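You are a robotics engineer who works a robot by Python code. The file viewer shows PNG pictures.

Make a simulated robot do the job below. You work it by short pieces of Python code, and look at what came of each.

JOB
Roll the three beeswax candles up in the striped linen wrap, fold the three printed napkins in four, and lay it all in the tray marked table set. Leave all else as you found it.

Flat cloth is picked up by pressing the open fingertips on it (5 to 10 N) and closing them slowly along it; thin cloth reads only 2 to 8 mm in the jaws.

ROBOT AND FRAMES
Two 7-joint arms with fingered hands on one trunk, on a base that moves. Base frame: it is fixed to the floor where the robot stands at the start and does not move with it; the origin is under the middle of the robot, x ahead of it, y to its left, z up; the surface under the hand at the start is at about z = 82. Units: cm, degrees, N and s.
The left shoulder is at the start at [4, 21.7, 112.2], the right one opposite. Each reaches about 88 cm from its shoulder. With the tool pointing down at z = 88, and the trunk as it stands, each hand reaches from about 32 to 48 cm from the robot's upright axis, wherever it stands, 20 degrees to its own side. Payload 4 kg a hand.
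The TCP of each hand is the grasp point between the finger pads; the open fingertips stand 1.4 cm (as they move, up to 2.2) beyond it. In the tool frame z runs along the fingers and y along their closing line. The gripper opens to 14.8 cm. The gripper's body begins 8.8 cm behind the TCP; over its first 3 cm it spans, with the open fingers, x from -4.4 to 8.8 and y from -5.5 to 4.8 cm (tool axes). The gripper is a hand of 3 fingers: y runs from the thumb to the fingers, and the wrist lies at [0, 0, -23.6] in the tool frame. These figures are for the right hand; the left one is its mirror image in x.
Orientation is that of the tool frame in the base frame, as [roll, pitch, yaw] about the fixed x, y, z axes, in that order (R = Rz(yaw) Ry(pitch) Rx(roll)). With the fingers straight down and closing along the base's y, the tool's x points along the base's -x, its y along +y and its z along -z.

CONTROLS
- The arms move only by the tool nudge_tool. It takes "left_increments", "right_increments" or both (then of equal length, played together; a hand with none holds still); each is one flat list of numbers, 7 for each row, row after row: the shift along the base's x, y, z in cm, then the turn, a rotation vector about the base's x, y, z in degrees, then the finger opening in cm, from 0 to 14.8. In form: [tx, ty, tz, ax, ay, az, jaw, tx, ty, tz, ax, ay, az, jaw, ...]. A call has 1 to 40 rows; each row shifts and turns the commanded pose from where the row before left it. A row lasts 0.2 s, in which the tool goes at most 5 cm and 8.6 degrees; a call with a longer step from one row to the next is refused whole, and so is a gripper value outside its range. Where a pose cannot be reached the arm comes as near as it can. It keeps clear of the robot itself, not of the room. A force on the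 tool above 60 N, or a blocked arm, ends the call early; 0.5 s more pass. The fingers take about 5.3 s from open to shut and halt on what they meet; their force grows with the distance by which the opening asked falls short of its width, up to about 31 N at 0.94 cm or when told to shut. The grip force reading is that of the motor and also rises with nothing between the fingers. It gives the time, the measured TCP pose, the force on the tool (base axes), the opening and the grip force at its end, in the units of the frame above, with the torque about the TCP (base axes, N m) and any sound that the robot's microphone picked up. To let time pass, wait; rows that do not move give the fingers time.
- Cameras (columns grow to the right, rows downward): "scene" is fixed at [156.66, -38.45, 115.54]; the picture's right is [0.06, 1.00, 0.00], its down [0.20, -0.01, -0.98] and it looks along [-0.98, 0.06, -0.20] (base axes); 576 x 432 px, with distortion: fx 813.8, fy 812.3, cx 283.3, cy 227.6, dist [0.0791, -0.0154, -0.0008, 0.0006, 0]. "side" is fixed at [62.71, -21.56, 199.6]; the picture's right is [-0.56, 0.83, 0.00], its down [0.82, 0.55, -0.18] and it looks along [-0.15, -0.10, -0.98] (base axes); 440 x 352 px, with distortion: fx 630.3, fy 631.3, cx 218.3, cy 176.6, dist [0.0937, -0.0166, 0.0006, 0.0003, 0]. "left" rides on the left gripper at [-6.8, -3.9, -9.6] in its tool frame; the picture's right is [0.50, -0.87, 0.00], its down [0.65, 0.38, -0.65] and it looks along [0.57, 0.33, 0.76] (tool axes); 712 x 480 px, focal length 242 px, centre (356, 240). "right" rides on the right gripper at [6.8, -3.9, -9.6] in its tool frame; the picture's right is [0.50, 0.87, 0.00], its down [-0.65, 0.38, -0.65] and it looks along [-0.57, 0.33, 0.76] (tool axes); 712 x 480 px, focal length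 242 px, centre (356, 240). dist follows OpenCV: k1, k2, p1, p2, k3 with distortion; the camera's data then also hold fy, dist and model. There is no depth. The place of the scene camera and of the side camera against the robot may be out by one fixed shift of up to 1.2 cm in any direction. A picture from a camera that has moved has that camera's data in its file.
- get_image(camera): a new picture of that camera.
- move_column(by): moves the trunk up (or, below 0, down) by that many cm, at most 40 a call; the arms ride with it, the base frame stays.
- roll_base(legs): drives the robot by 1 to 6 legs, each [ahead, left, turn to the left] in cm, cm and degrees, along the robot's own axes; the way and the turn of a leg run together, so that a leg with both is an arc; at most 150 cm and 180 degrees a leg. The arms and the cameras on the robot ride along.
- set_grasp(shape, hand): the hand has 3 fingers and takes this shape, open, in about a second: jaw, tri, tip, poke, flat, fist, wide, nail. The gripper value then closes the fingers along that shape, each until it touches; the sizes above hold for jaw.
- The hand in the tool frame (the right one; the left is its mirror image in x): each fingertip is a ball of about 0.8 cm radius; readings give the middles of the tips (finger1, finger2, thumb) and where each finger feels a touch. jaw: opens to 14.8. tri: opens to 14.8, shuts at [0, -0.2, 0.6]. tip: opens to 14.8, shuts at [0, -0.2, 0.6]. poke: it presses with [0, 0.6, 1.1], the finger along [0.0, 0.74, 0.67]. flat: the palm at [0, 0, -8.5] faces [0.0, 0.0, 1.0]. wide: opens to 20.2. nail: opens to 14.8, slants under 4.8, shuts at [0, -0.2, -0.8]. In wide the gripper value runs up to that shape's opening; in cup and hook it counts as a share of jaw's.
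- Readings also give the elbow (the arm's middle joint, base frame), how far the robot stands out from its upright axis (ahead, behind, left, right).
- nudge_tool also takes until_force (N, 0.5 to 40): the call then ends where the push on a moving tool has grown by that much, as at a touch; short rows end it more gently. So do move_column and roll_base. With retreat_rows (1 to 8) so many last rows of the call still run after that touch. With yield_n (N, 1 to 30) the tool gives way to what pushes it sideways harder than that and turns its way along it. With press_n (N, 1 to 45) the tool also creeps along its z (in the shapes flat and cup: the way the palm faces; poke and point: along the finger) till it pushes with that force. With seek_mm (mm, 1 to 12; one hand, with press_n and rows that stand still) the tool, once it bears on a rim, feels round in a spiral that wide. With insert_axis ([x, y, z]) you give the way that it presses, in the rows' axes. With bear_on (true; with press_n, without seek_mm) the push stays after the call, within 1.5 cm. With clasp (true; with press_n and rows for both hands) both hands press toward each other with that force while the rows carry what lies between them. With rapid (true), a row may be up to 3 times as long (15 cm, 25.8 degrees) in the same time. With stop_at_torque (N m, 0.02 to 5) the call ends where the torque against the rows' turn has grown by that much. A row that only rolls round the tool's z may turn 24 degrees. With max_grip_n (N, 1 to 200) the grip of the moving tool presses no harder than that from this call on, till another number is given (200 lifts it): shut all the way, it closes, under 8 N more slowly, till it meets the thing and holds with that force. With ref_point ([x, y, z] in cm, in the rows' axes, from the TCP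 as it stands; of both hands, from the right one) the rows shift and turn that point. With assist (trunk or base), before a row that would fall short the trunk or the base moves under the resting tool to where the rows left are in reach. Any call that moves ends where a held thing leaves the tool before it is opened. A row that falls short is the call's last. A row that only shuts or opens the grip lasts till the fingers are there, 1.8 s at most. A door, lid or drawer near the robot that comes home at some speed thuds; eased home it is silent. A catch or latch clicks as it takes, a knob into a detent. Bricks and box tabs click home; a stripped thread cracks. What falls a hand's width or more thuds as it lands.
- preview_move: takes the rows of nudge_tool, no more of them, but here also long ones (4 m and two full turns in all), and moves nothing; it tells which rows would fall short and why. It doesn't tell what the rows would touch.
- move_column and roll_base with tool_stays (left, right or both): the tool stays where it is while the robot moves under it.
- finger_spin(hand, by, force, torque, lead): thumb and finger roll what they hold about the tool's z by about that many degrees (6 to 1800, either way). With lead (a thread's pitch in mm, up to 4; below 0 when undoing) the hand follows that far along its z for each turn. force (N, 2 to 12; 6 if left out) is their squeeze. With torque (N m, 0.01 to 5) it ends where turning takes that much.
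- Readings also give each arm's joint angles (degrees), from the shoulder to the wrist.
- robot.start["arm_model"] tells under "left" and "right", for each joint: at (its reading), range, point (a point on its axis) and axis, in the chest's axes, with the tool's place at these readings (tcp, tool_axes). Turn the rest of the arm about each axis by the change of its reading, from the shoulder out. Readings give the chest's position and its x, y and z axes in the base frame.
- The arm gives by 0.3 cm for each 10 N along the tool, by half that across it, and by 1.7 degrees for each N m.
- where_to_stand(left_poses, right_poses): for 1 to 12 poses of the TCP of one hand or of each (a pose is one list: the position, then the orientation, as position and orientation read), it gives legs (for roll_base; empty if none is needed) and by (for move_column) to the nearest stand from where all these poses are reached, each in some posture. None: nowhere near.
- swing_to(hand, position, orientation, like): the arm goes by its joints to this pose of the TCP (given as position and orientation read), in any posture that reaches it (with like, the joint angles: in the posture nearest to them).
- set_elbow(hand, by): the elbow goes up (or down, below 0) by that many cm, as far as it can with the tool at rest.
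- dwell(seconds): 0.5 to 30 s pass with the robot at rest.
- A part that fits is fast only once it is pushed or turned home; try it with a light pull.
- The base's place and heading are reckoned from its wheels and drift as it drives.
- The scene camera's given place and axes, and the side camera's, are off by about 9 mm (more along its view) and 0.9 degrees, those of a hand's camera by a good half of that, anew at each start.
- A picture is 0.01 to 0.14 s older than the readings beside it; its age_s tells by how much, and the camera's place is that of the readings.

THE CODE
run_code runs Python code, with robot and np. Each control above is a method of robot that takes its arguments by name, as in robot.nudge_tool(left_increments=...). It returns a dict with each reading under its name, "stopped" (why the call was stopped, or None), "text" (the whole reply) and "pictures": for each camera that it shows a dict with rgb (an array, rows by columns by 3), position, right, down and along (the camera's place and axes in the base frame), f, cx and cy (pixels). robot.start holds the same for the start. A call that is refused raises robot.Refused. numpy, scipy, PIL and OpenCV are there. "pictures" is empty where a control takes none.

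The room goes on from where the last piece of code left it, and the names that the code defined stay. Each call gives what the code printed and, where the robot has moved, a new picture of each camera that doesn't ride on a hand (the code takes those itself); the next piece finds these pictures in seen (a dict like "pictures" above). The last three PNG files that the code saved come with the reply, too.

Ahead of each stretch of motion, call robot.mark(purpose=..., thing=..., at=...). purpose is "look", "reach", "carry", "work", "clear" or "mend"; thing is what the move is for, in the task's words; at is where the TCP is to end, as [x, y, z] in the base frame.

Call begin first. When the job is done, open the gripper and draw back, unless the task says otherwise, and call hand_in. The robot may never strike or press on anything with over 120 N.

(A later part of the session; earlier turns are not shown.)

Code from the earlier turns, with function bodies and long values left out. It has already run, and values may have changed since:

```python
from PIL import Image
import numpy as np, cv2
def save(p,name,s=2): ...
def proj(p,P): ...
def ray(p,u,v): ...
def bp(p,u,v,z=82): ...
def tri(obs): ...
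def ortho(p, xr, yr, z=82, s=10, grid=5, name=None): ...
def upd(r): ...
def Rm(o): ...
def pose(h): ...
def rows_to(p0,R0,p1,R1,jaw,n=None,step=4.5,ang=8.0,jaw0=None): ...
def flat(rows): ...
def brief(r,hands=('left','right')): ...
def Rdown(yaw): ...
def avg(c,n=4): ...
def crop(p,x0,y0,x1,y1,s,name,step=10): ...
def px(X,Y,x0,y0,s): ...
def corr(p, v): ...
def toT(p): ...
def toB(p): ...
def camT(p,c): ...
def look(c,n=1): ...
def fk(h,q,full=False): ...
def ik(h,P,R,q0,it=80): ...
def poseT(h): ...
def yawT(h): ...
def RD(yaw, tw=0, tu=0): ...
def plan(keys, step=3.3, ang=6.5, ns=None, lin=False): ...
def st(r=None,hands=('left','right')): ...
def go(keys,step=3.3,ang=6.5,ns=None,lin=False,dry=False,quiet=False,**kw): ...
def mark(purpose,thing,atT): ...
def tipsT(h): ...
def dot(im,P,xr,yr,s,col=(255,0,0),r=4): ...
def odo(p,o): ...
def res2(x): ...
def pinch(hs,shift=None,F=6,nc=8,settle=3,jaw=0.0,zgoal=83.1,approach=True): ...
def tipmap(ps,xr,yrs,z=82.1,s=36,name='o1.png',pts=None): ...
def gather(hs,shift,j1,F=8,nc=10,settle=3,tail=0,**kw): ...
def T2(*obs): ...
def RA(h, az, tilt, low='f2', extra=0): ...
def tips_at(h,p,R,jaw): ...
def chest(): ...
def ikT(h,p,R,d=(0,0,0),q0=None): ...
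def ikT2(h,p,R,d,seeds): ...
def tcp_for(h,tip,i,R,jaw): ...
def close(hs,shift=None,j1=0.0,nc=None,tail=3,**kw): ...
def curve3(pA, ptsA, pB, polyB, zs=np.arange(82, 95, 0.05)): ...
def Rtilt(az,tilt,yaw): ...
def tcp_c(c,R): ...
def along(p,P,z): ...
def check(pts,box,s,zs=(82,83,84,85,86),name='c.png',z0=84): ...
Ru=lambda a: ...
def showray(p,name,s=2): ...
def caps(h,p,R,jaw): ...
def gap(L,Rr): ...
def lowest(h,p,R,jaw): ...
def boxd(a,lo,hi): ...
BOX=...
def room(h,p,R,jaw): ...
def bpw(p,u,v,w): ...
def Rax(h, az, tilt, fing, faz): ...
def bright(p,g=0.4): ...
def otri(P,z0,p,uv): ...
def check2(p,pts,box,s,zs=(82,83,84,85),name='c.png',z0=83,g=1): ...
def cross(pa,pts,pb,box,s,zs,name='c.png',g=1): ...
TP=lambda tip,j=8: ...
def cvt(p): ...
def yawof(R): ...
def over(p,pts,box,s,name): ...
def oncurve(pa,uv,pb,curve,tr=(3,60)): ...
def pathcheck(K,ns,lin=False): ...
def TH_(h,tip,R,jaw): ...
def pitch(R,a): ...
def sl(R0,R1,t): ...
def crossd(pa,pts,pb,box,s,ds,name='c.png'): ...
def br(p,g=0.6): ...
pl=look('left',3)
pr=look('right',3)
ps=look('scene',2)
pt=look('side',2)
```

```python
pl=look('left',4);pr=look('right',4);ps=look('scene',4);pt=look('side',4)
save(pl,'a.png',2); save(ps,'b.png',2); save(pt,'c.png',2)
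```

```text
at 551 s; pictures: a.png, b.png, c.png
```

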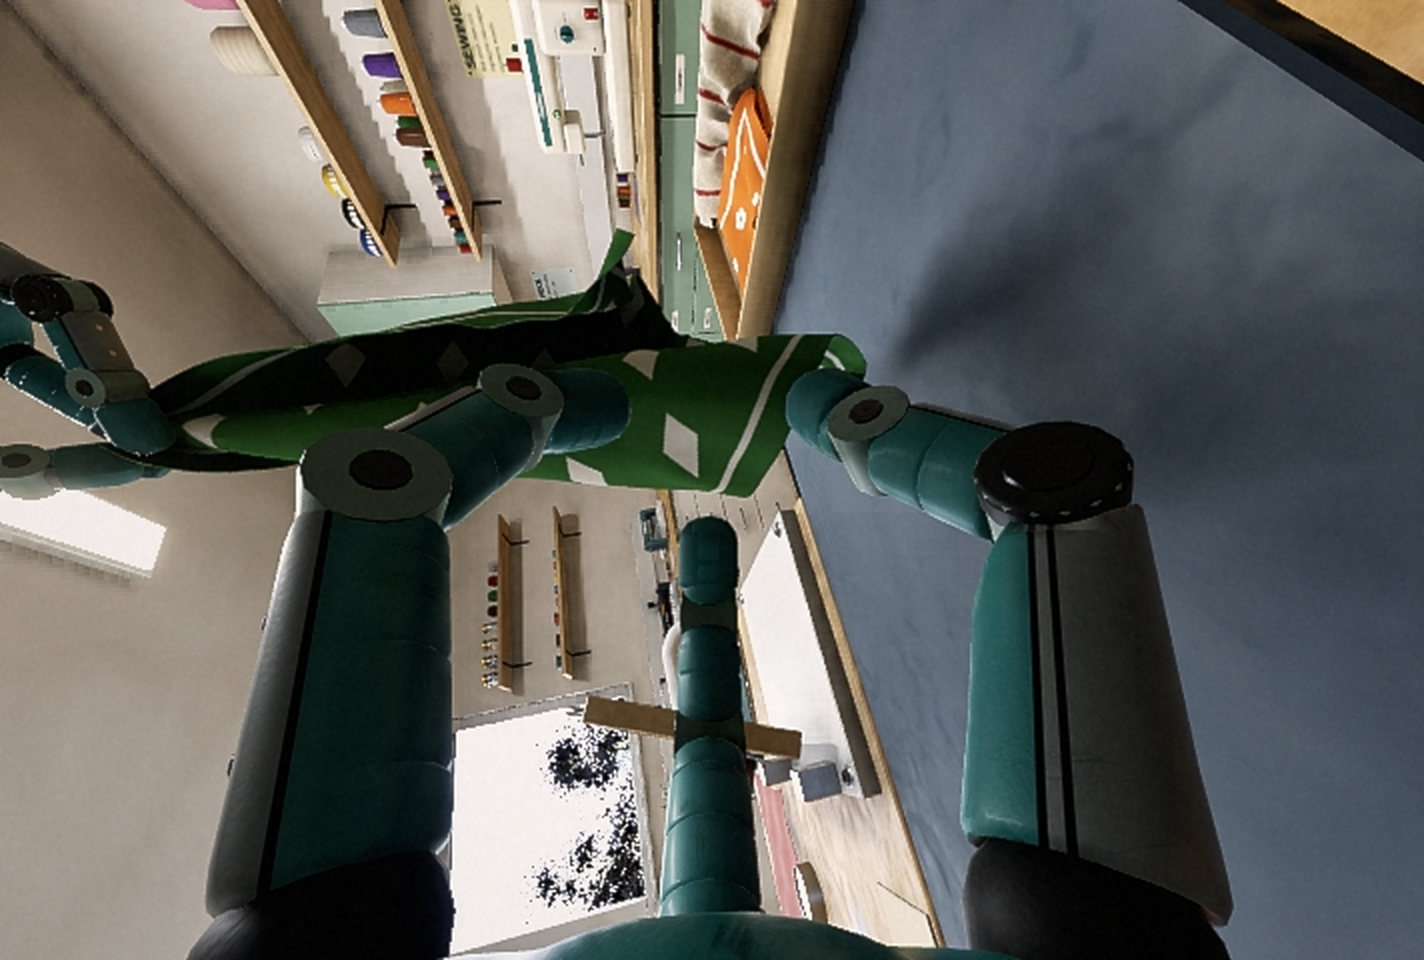

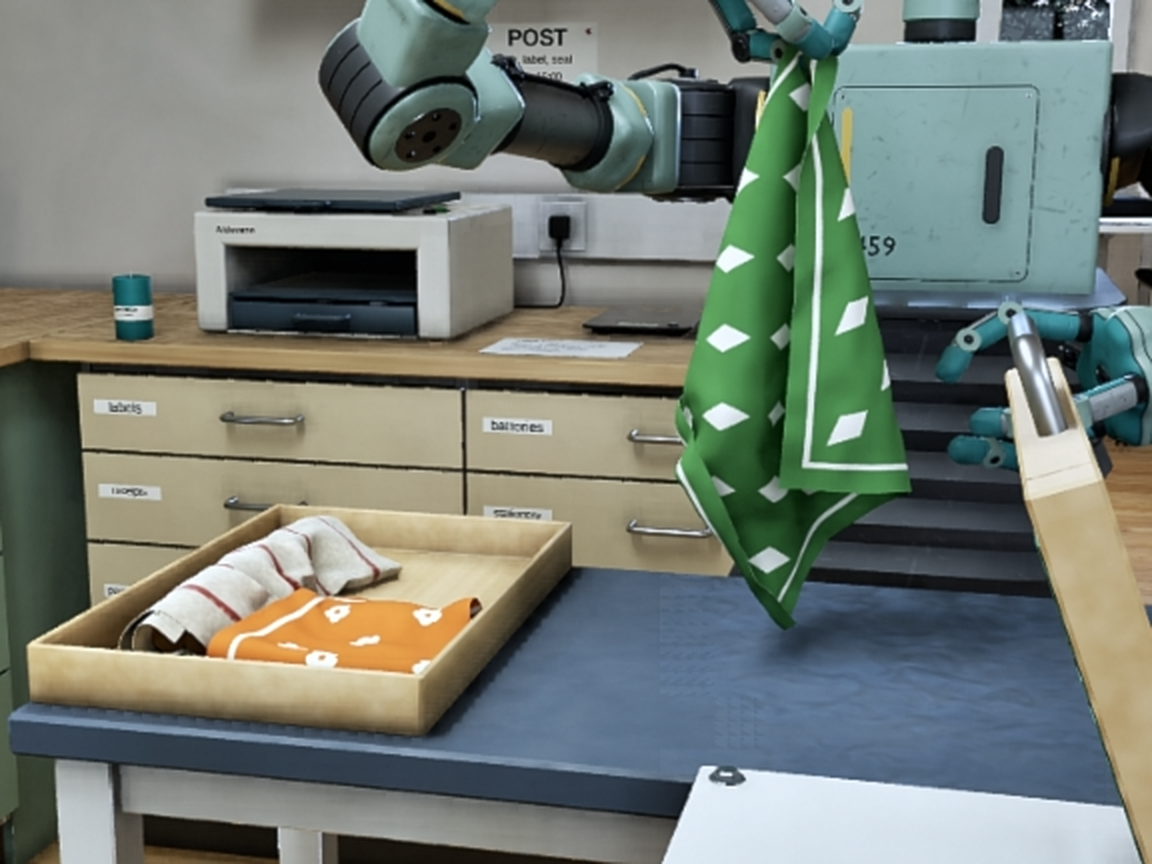

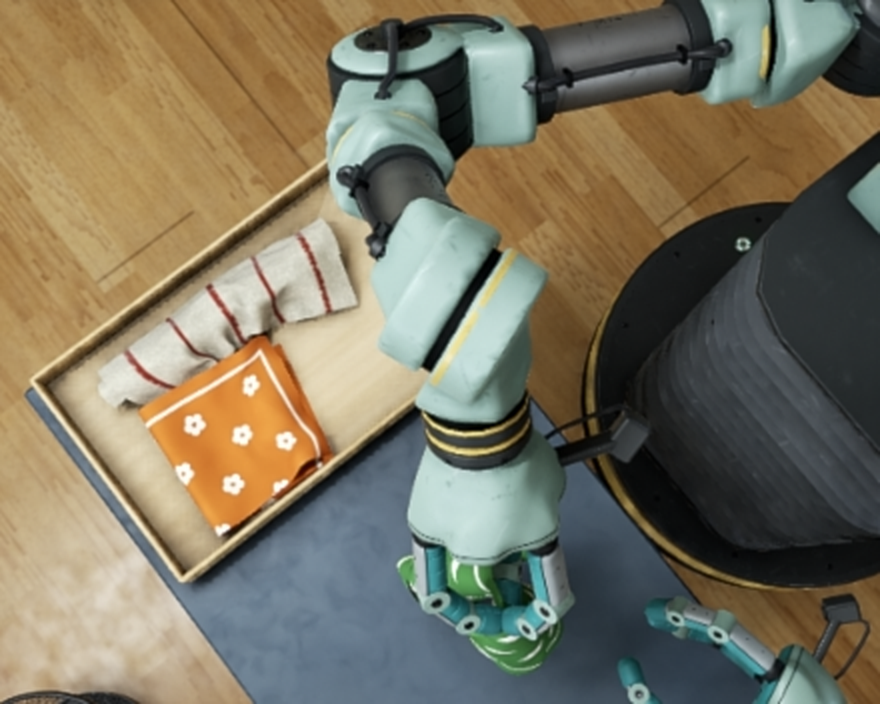

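```python
save(br(pr,0.7),'a.png',2)
crop(br(pl,0.5),270,90,370,200,8,'b.png')
crop(br(pr,0.6),40,0,220,140,6,'c.png')
print(tri([(pl,316.5,117),(pr,97,21.5)]), tri([(pl,308,113.5),(pr,97,21.5)]), tri([(pl,306,133),(pr,118,50)]))
print(pl['position'],pr['position'])
```

```text
(array([56.2 , -0.56, 96.39]), [0.04, 0.04]) (array([56.03, -0.63, 97.05]), [0.07, 0.07]) (array([57.69, -0.72, 97.37]), [0.11, 0.11])
[43.28 17.69 97.76] [ 52.8   -1.31 124.87]
at 551 s; pictures: a.png, b.png, c.png
```

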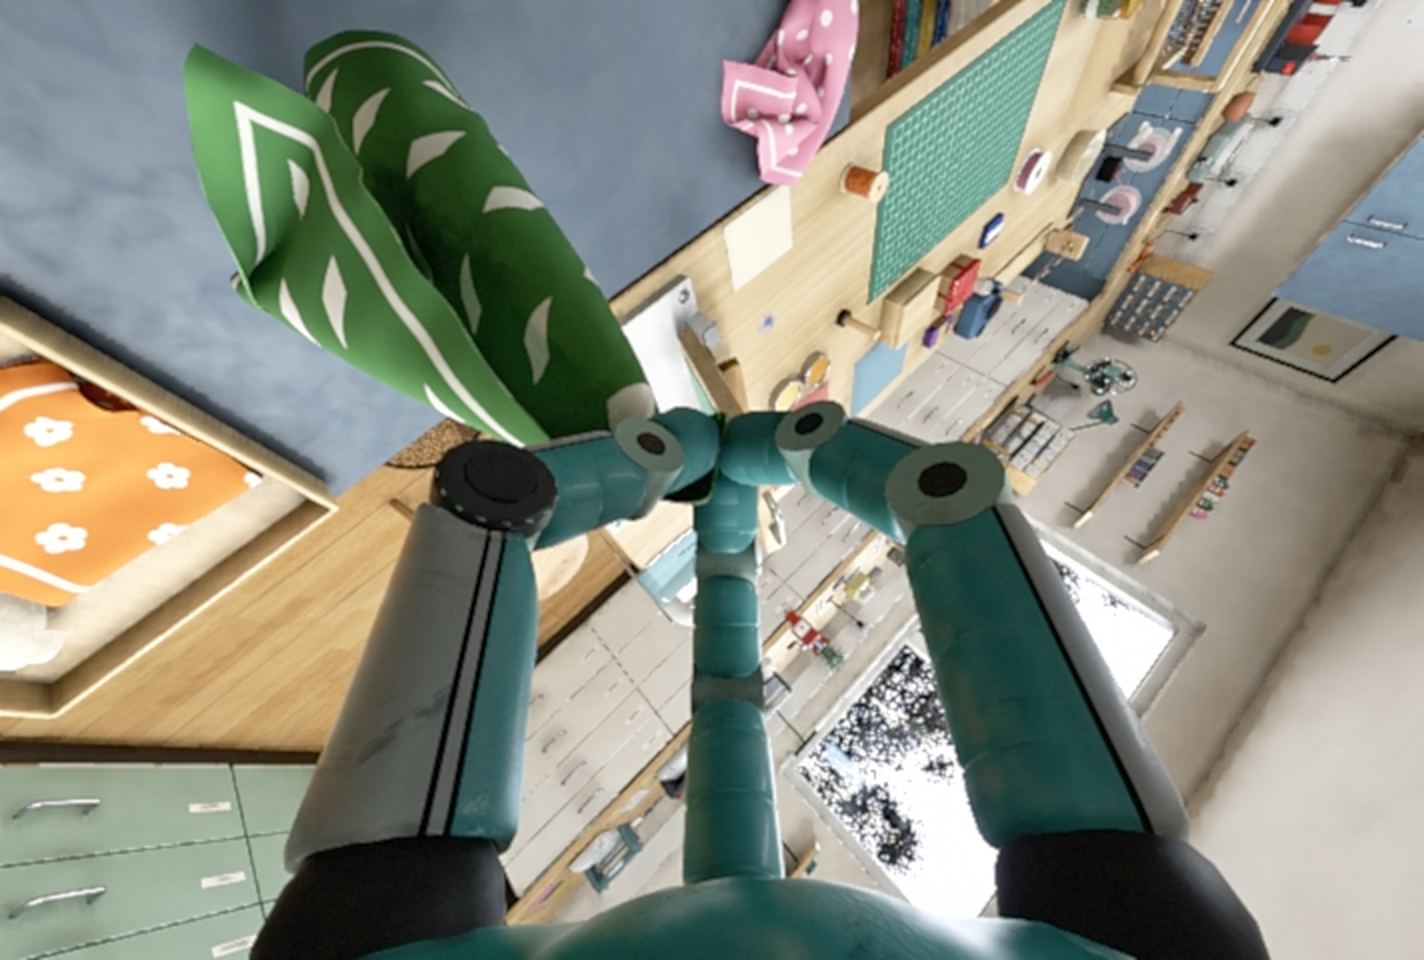

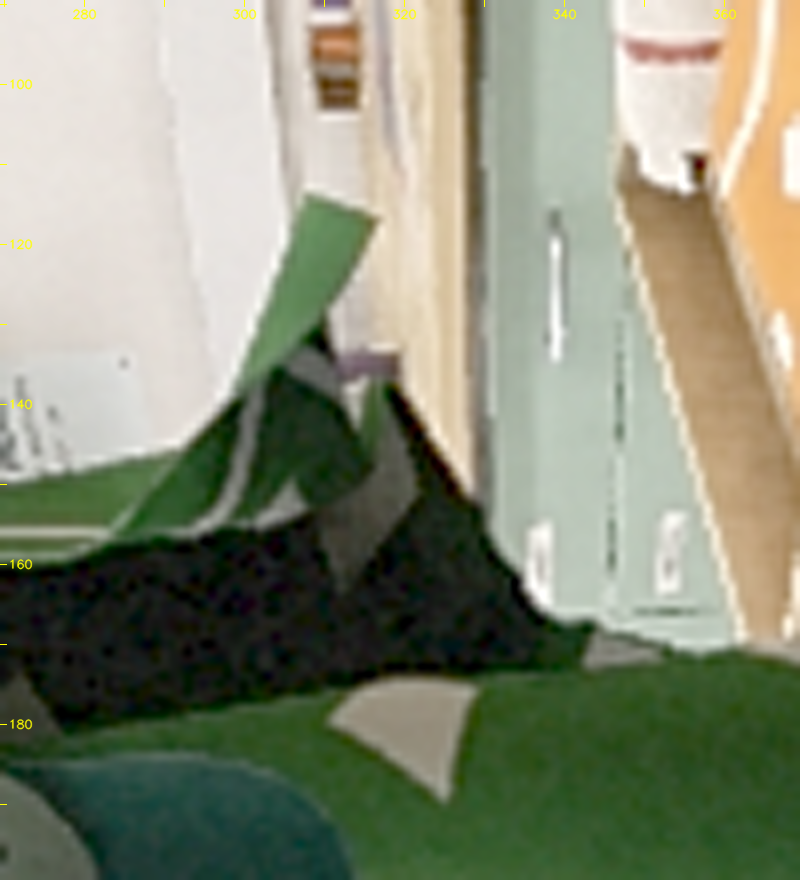

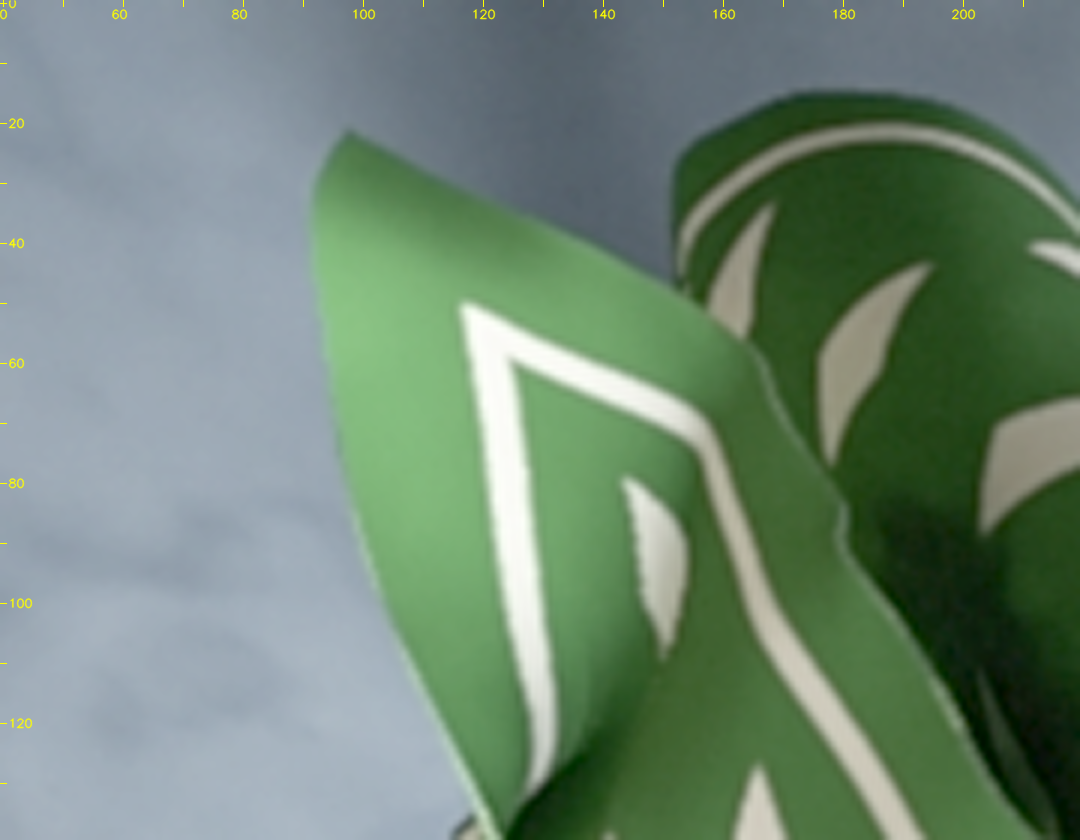

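```python
K={'right':[((62,2,120.5),Rtilt(58,32,12),0),((60.5,2,121),Rtilt(52,25,75),0),((59,2,121),Rtilt(48,22,138),0),((58,2,121),Rtilt(45,22,200),0)],
   'left':[((54.5,17,96.5),Rtilt(288,78,218),4.6),((55.5,20,97),Rtilt(283,78,203),4.6),((56.5,21,97.5),Rtilt(280,78,193),4.6),((57,21,98),Rtilt(278,78,188),4.6)]}
pathcheck(K,[9,9,9,9]); go(K,ns=[9,9,9,9],dry=True)
```

```text
room {} gap (21.59, 0)
36 rows; every row is in reach
left fingertips at the last pose, as now bent (base frame): [[57.9, 2.7, 99.5], [63.2, 1.8, 99.6], [60.7, 3.2, 95.0]]
right fingertips at the last pose, as now bent (base frame): [[56.6, -15.6, 121.0], [55.6, -15.7, 120.6], [56.0, -14.3, 120.9]]
at 551 s; pictures: scene, side
```

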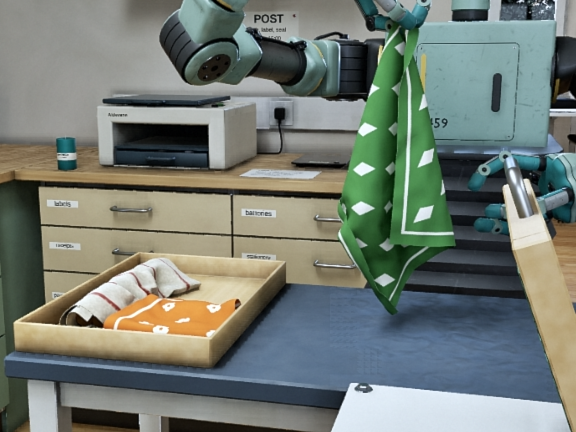

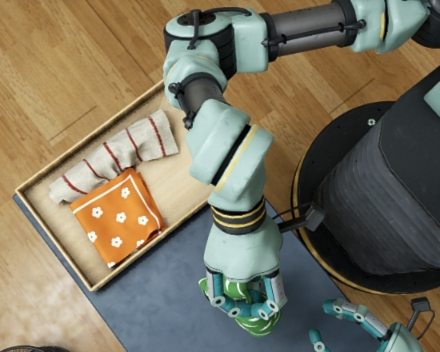

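```python
mark('work','green napkin',(58,2,121))
go(K,ns=[9,9,9,9])
upd(robot.dwell(seconds=1.0))
pl=look('left',4);pr=look('right',4);ps=look('scene',4);pt=look('side',4)
save(br(pl,0.7),'a.png',2); save(br(pr,0.7),'b.png',2); crop(ps,300,0,540,340,3,'c.png')
```

```text
t 558.4 stopped: None 
  right [ 57.96   2.04 121.03] [ -10.    19.9 -161.9] F [ 1.5 -0.6 -0.2] w 1.24 g 15.7 J [125, 27, -84, 92, -101, 108, -74]
  left [56.96 21.09 98.15] [  78.     0.  -171.7] F [ 0.6 -1.3 -0.7] w 4.68 g 0.0 J [31, 40, -14, 108, -92, 82, 109]
at 560 s; pictures: scene, side, a.png, b.png, c.png
```

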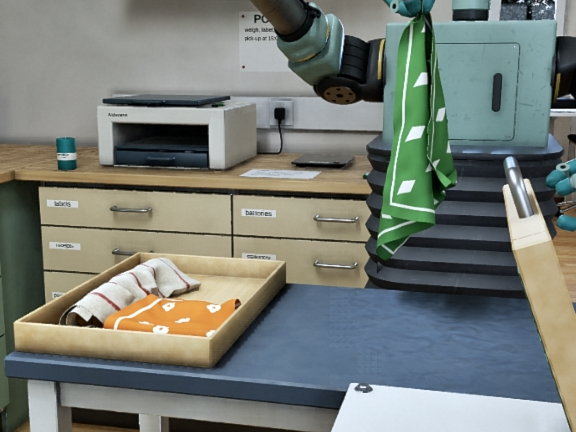

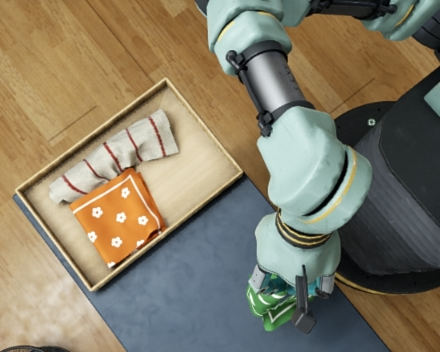

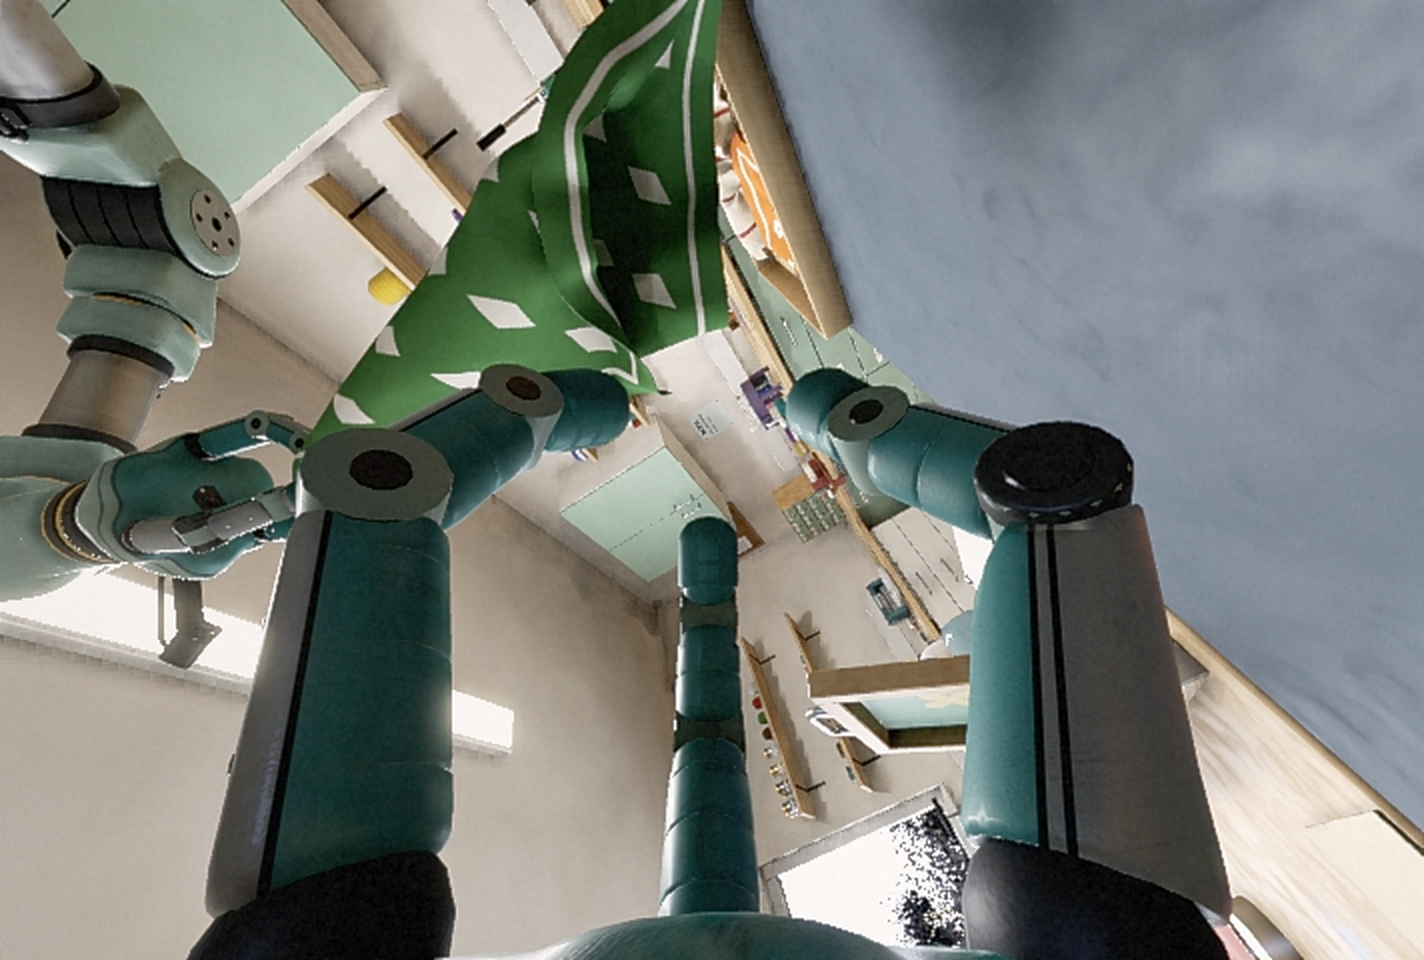

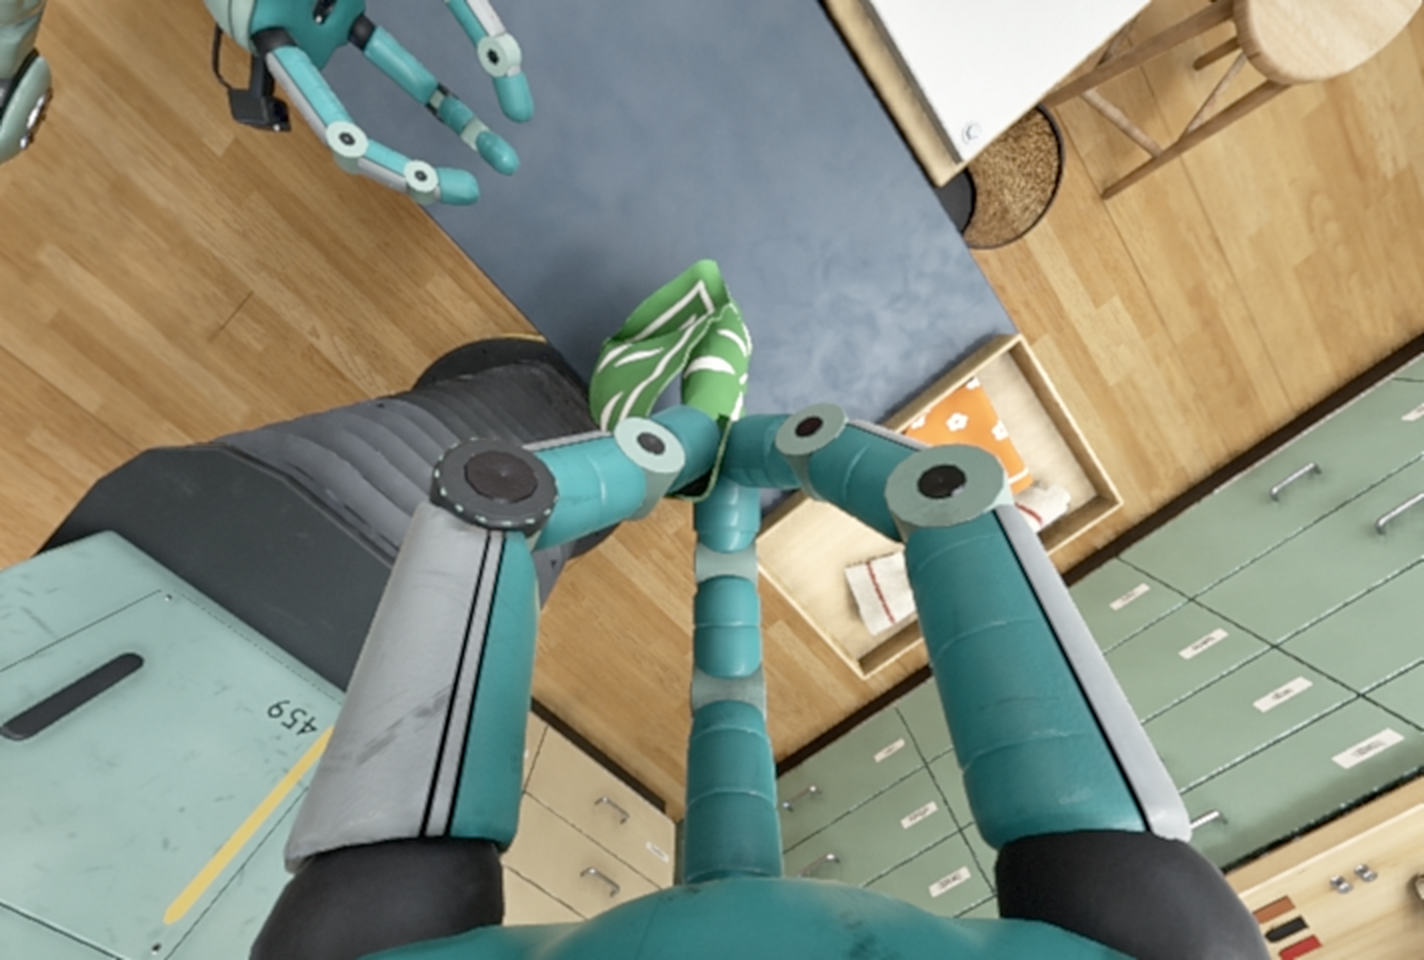

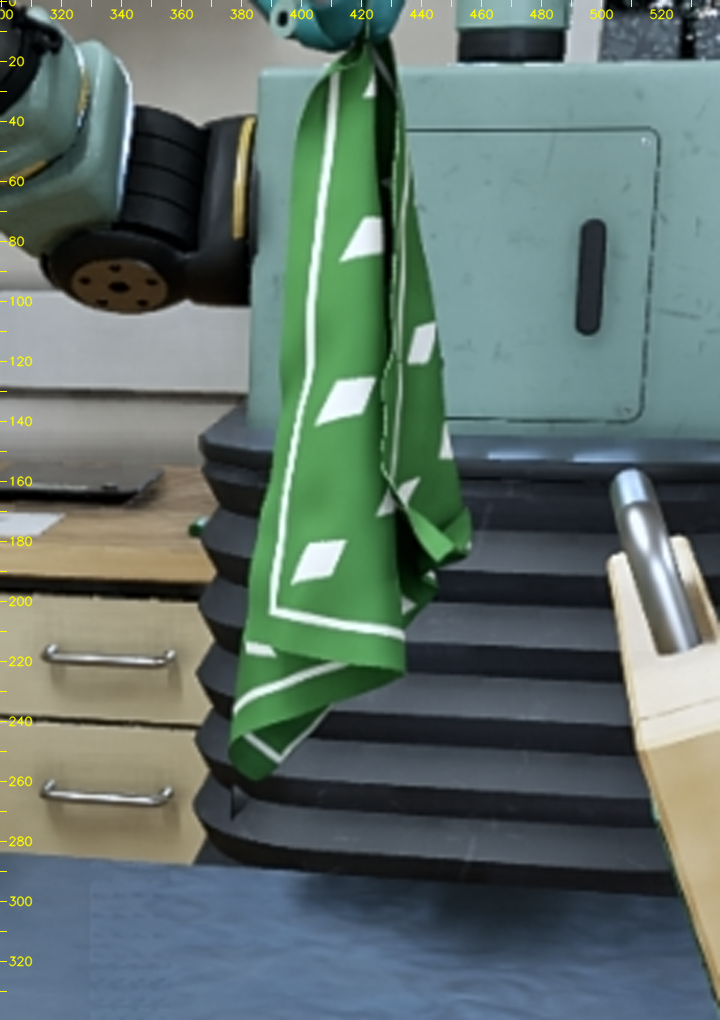

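```python
pl=look('left',4);pr=look('right',4);ps=look('scene',4);pt=look('side',4)
a=crop(br(pl,0.6),260,120,370,220,7,None); b=crop(br(pr,0.8),290,120,400,220,7,None)
c=crop(br(ps,0.8),410,130,480,230,7,None); d=crop(br(pt,0.8),235,280,305,350,10,None)
Image.fromarray(np.hstack([a,b])).save('a.png'); Image.fromarray(np.hstack([c,d])).save('b.png')
```

```text
at 560 s; pictures: a.png, b.png
```

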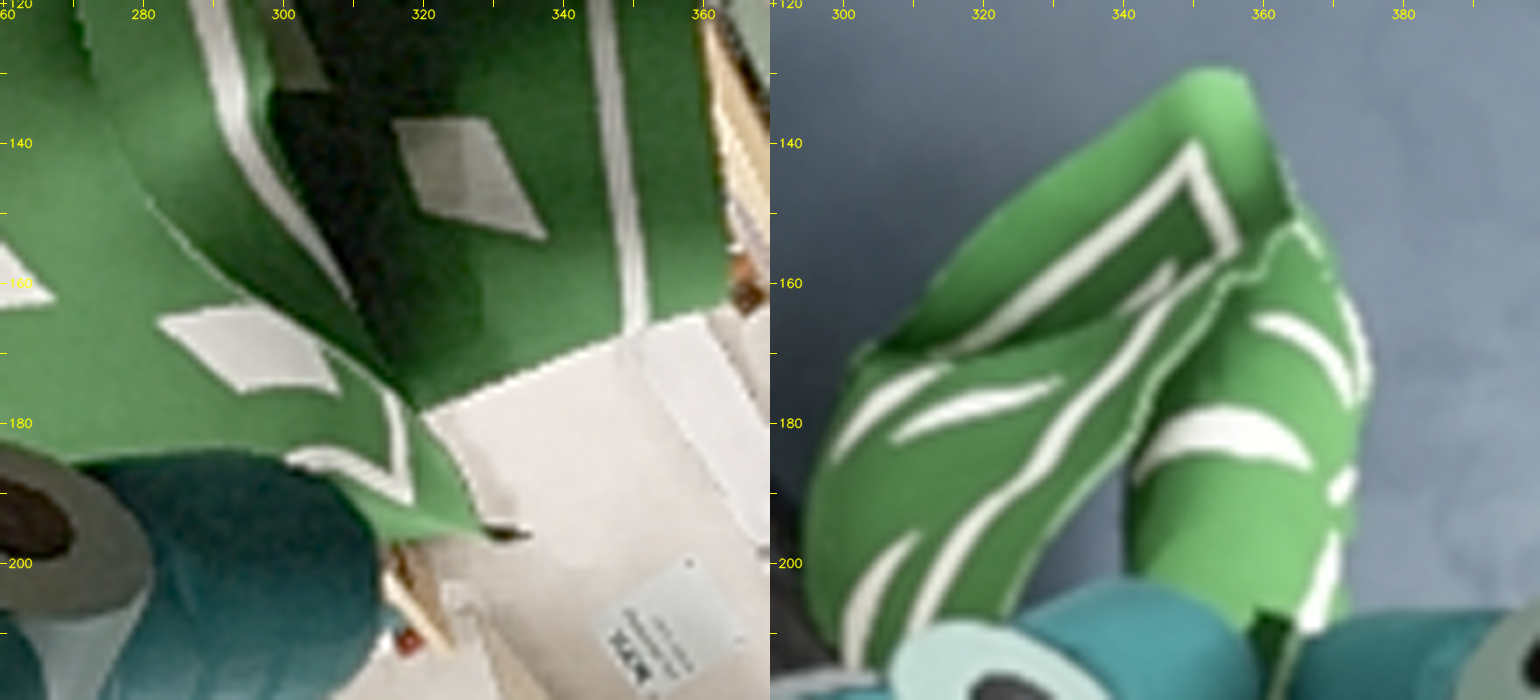

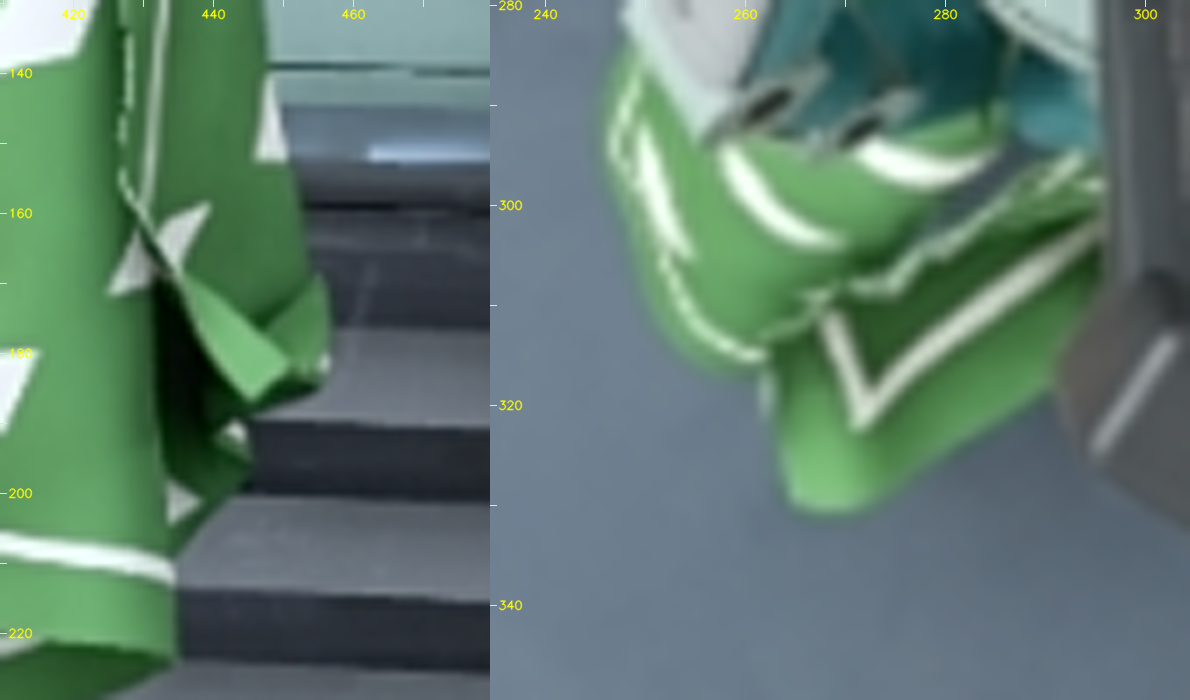

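```python
print('white corner',tri([(pl,318,191),(pr,350,140)]),tri([(pl,318,191),(pr,350,140),(pt,271.5,322)]))
print('tip',tri([(pl,335,196),(ps,445.5,187)]),tri([(pl,335,196),(ps,445.5,187),(pr,353,131)]),tri([(pl,335,196),(pt,267,329)]))
print('white bend',tri([(pl,301,185),(pr,356,155)]),tri([(pl,301,185),(pt,268,311)]))
print('white AB',oncurve(pl,(315,176),pr,[(350,140),(318,169)]))
for q in [(328,194),(324,185),(316,175),(300,165),(281,149),(273,130)]:
    print('hemAB',q,oncurve(pl,q,pr,[(350,129),(335,138),(320,150),(311,162),(303,168)],tr=(10,35)),oncurve(pl,q,pt,[(272,330),(291,318),(300,312)],tr=(10,35)))
for q in [(450,182),(444,175),(436,169),(430,160),(427,150)]:
    print('hemCB',q,oncurve(ps,q,pr,[(357,131),(361,142),(364,151),(359,159),(352,162),(345,172),(338,186)],tr=(80,120)))
print(tipsT('left'))
```

```text
white corner (array([ 61.65,   6.5 , 101.11]), [0.17, 0.17]) (array([ 61.69,   6.55, 101.11]), [0.11, 0.23, 0.13])
tip (array([63.24,  7.02, 99.79]), [0.1, 0.1]) (array([62.81,  7.09, 99.72]), [0.33, 0.14, 0.28]) (array([63.01,  7.17, 99.85]), [0.1, 0.1])
white bend (array([ 60.94,   4.7 , 102.61]), [0.07, 0.07]) (array([ 61.1 ,   4.88, 102.59]), [0.15, 0.15])
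white AB (array([ 60.2,   6.5, 100.4]), 0.1)
hemAB (328, 194) (array([ 62.3,   7.4, 100.3]), 0.1) (array([ 62.1,   7.7, 100.2]), 0.1)
hemAB (324, 185) (array([ 61. ,   7.7, 100. ]), 0.1) (array([ 60.9,   7.9, 100. ]), 0.1)
hemAB (316, 175) (array([ 59.5,   7.9, 100. ]), 0.1) (array([59.4,  8.1, 99.9]), 0.0)
hemAB (300, 165) (array([ 57.8,   7.9, 100.6]), 0.1) (array([ 57.7,   8.2, 100.5]), 0.0)
hemAB (281, 149) (array([ 55.7,   7.7, 101.1]), 0.1) (array([ 55.7,   7.8, 101.1]), 11.7)
hemAB (273, 130) (array([ 54.1,   7.7, 100.6]), 5.7) (array([ 54.1,   7.6, 100.6]), 21.4)
hemCB (450, 182) (array([ 62.8,   7.5, 100.2]), 7.1)
hemCB (444, 175) (array([ 62.8,   6.7, 101.1]), 1.1)
hemCB (436, 169) (array([ 62.5,   5.8, 101.7]), 0.1)
hemCB (430, 160) (array([ 62.1,   5. , 102.7]), 0.0)
hemCB (427, 150) (array([ 61.8,   4.6, 103.9]), 0.1)
[[54.47 19.85 99.53]
 [59.65 20.59 99.62]
 [57.   21.12 94.99]]
at 560 s; pictures: none, as the robot has not moved
```

```python
RB=Rtilt(257,85,167); cB=np.array([61.5,6.75,100.85]); zB=RB.apply([0,0,1])
K={'left':[(cB-zB*8.5+[-1,0,-0.3],sl(poseT('left')[1],RB,0.7),4.2),(cB-zB*3.6,RB,4.0)]}
pathcheck(K,[4,3]); mark('reach','green napkin',cB-zB*0.6)
go(K,ns=[4,3])
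pl=look('left',4);pr=look('right',4);ps=look('scene',4);pt=look('side',4)
T=tips_at('left',cB-zB*0.6,RB,4.0); print(tipsT('left'))
over(br(pl,0.6),[cB,(61.65,6.5,101.1),(63,7.15,99.8)]+list(T),(240,100,460,300),4,'a.png'); over(pr,[cB]+list(T),(260,60,420,220),5,'b.png'); over(ps,[cB]+list(T),(400,130,520,240),7,'c.png')
```

```text
room {} gap (17.52, 6)
t 562.0 stopped: None 
  left [ 62.36  10.17 101.2 ] [ 85.1  -0.  167.2] F [ 1.  -0.7  0.6] w 3.98 g 0.1 J [53, 23, -32, 76, -87, 98, 85]
[[ 59.79  10.04 102.55]
 [ 64.62   8.91 102.51]
 [ 62.25   9.87  98.25]]
at 563 s; pictures: scene, side, a.png, b.png, c.png
```

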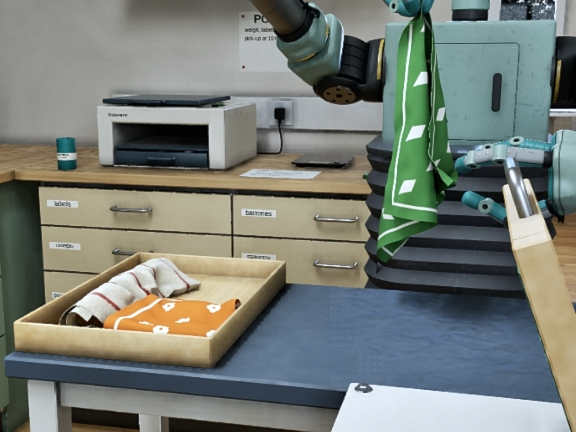

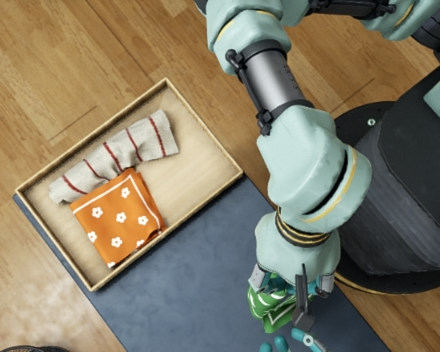

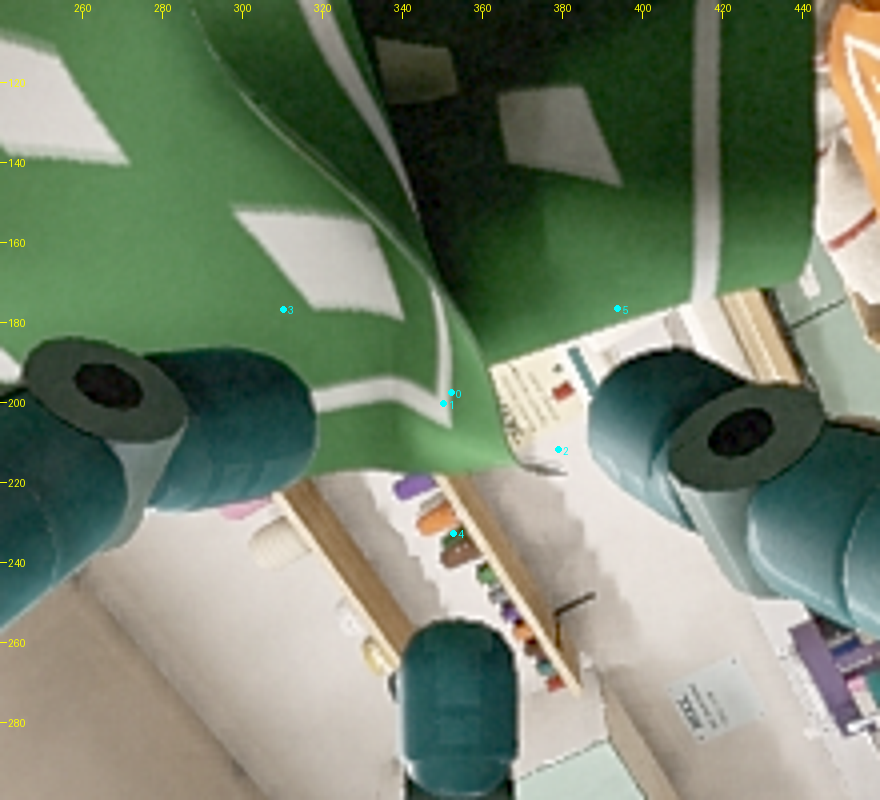

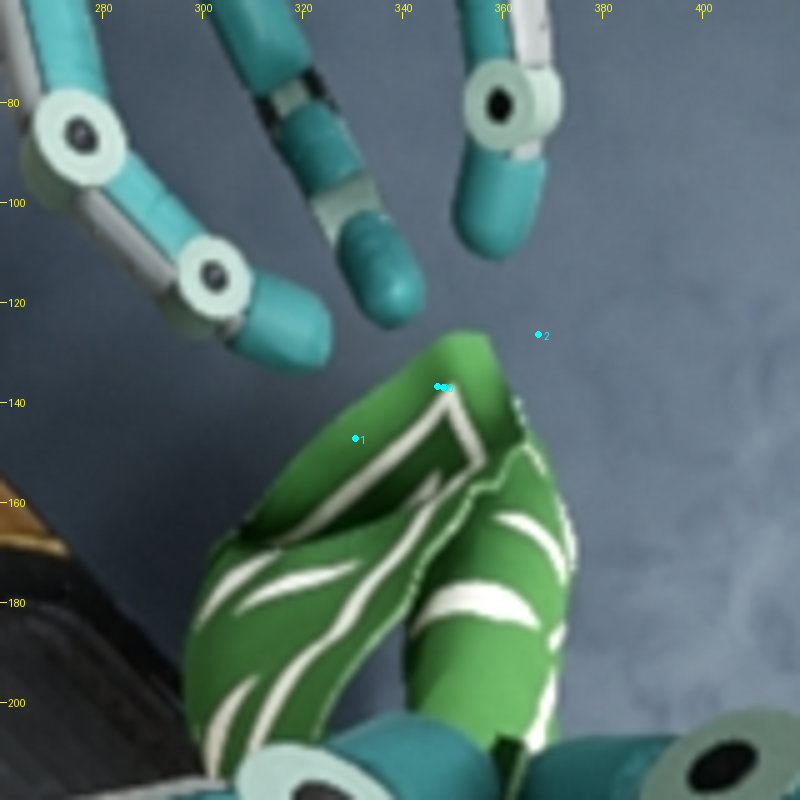

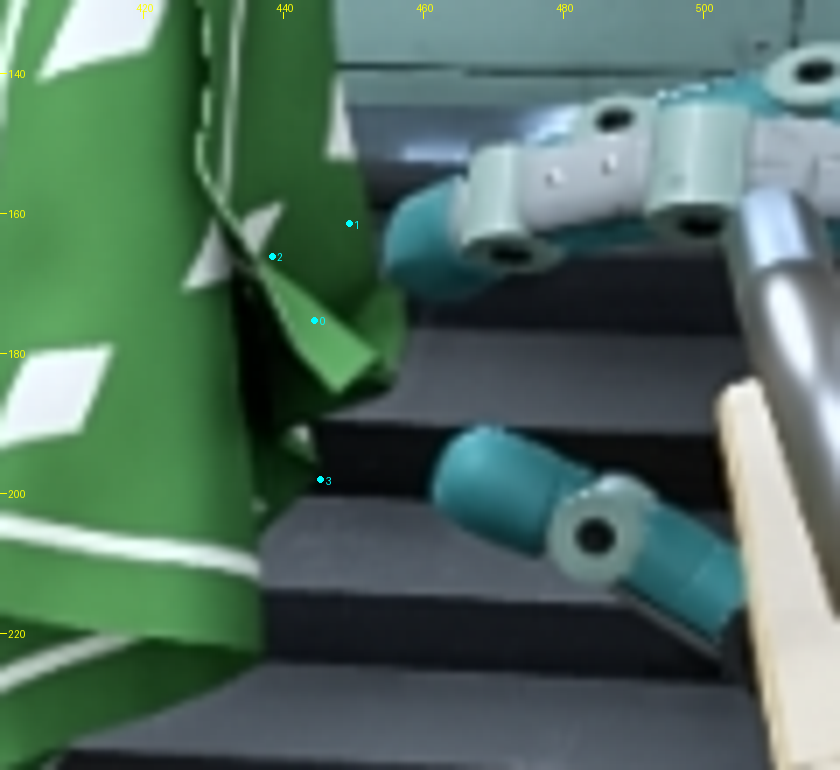

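```python
cB=np.array([61.7,6.7,100.9])
go({'left':[(cB-zB*0.6,RB,3.6)]},ns=[3])
close(['left'],max_grip_n=15)
pl=look('left',4);pr=look('right',4);ps=look('scene',4)
crop(br(pl,0.6),240,100,460,300,4,'a.png'); crop(pr,260,60,420,220,5,'b.png'); crop(ps,380,110,520,270,5,'c.png')
```

```text
t 563.7 stopped: None 
  left [ 61.85   7.25 100.96] [ 85.1   0.  166.7] F [ 0.8 -0.8  0.9] w 3.6 g 0.0 J [52, 19, -32, 77, -89, 96, 88]
t 567.3 stopped: None 
  left [ 61.85   7.26 100.96] [ 85.1   0.  166.7] F [ 1.2 -0.8  0.9] w 1.64 g 15.0 J [52, 19, -32, 77, -89, 96, 88]
left [[-0.52, 0.32, 0.05], [0.5, 0.28, 0.1], [0.03, -1.11, 0.22]] None [ 61.83   7.15 100.78]
at 569 s; pictures: scene, side, a.png, b.png, c.png
```

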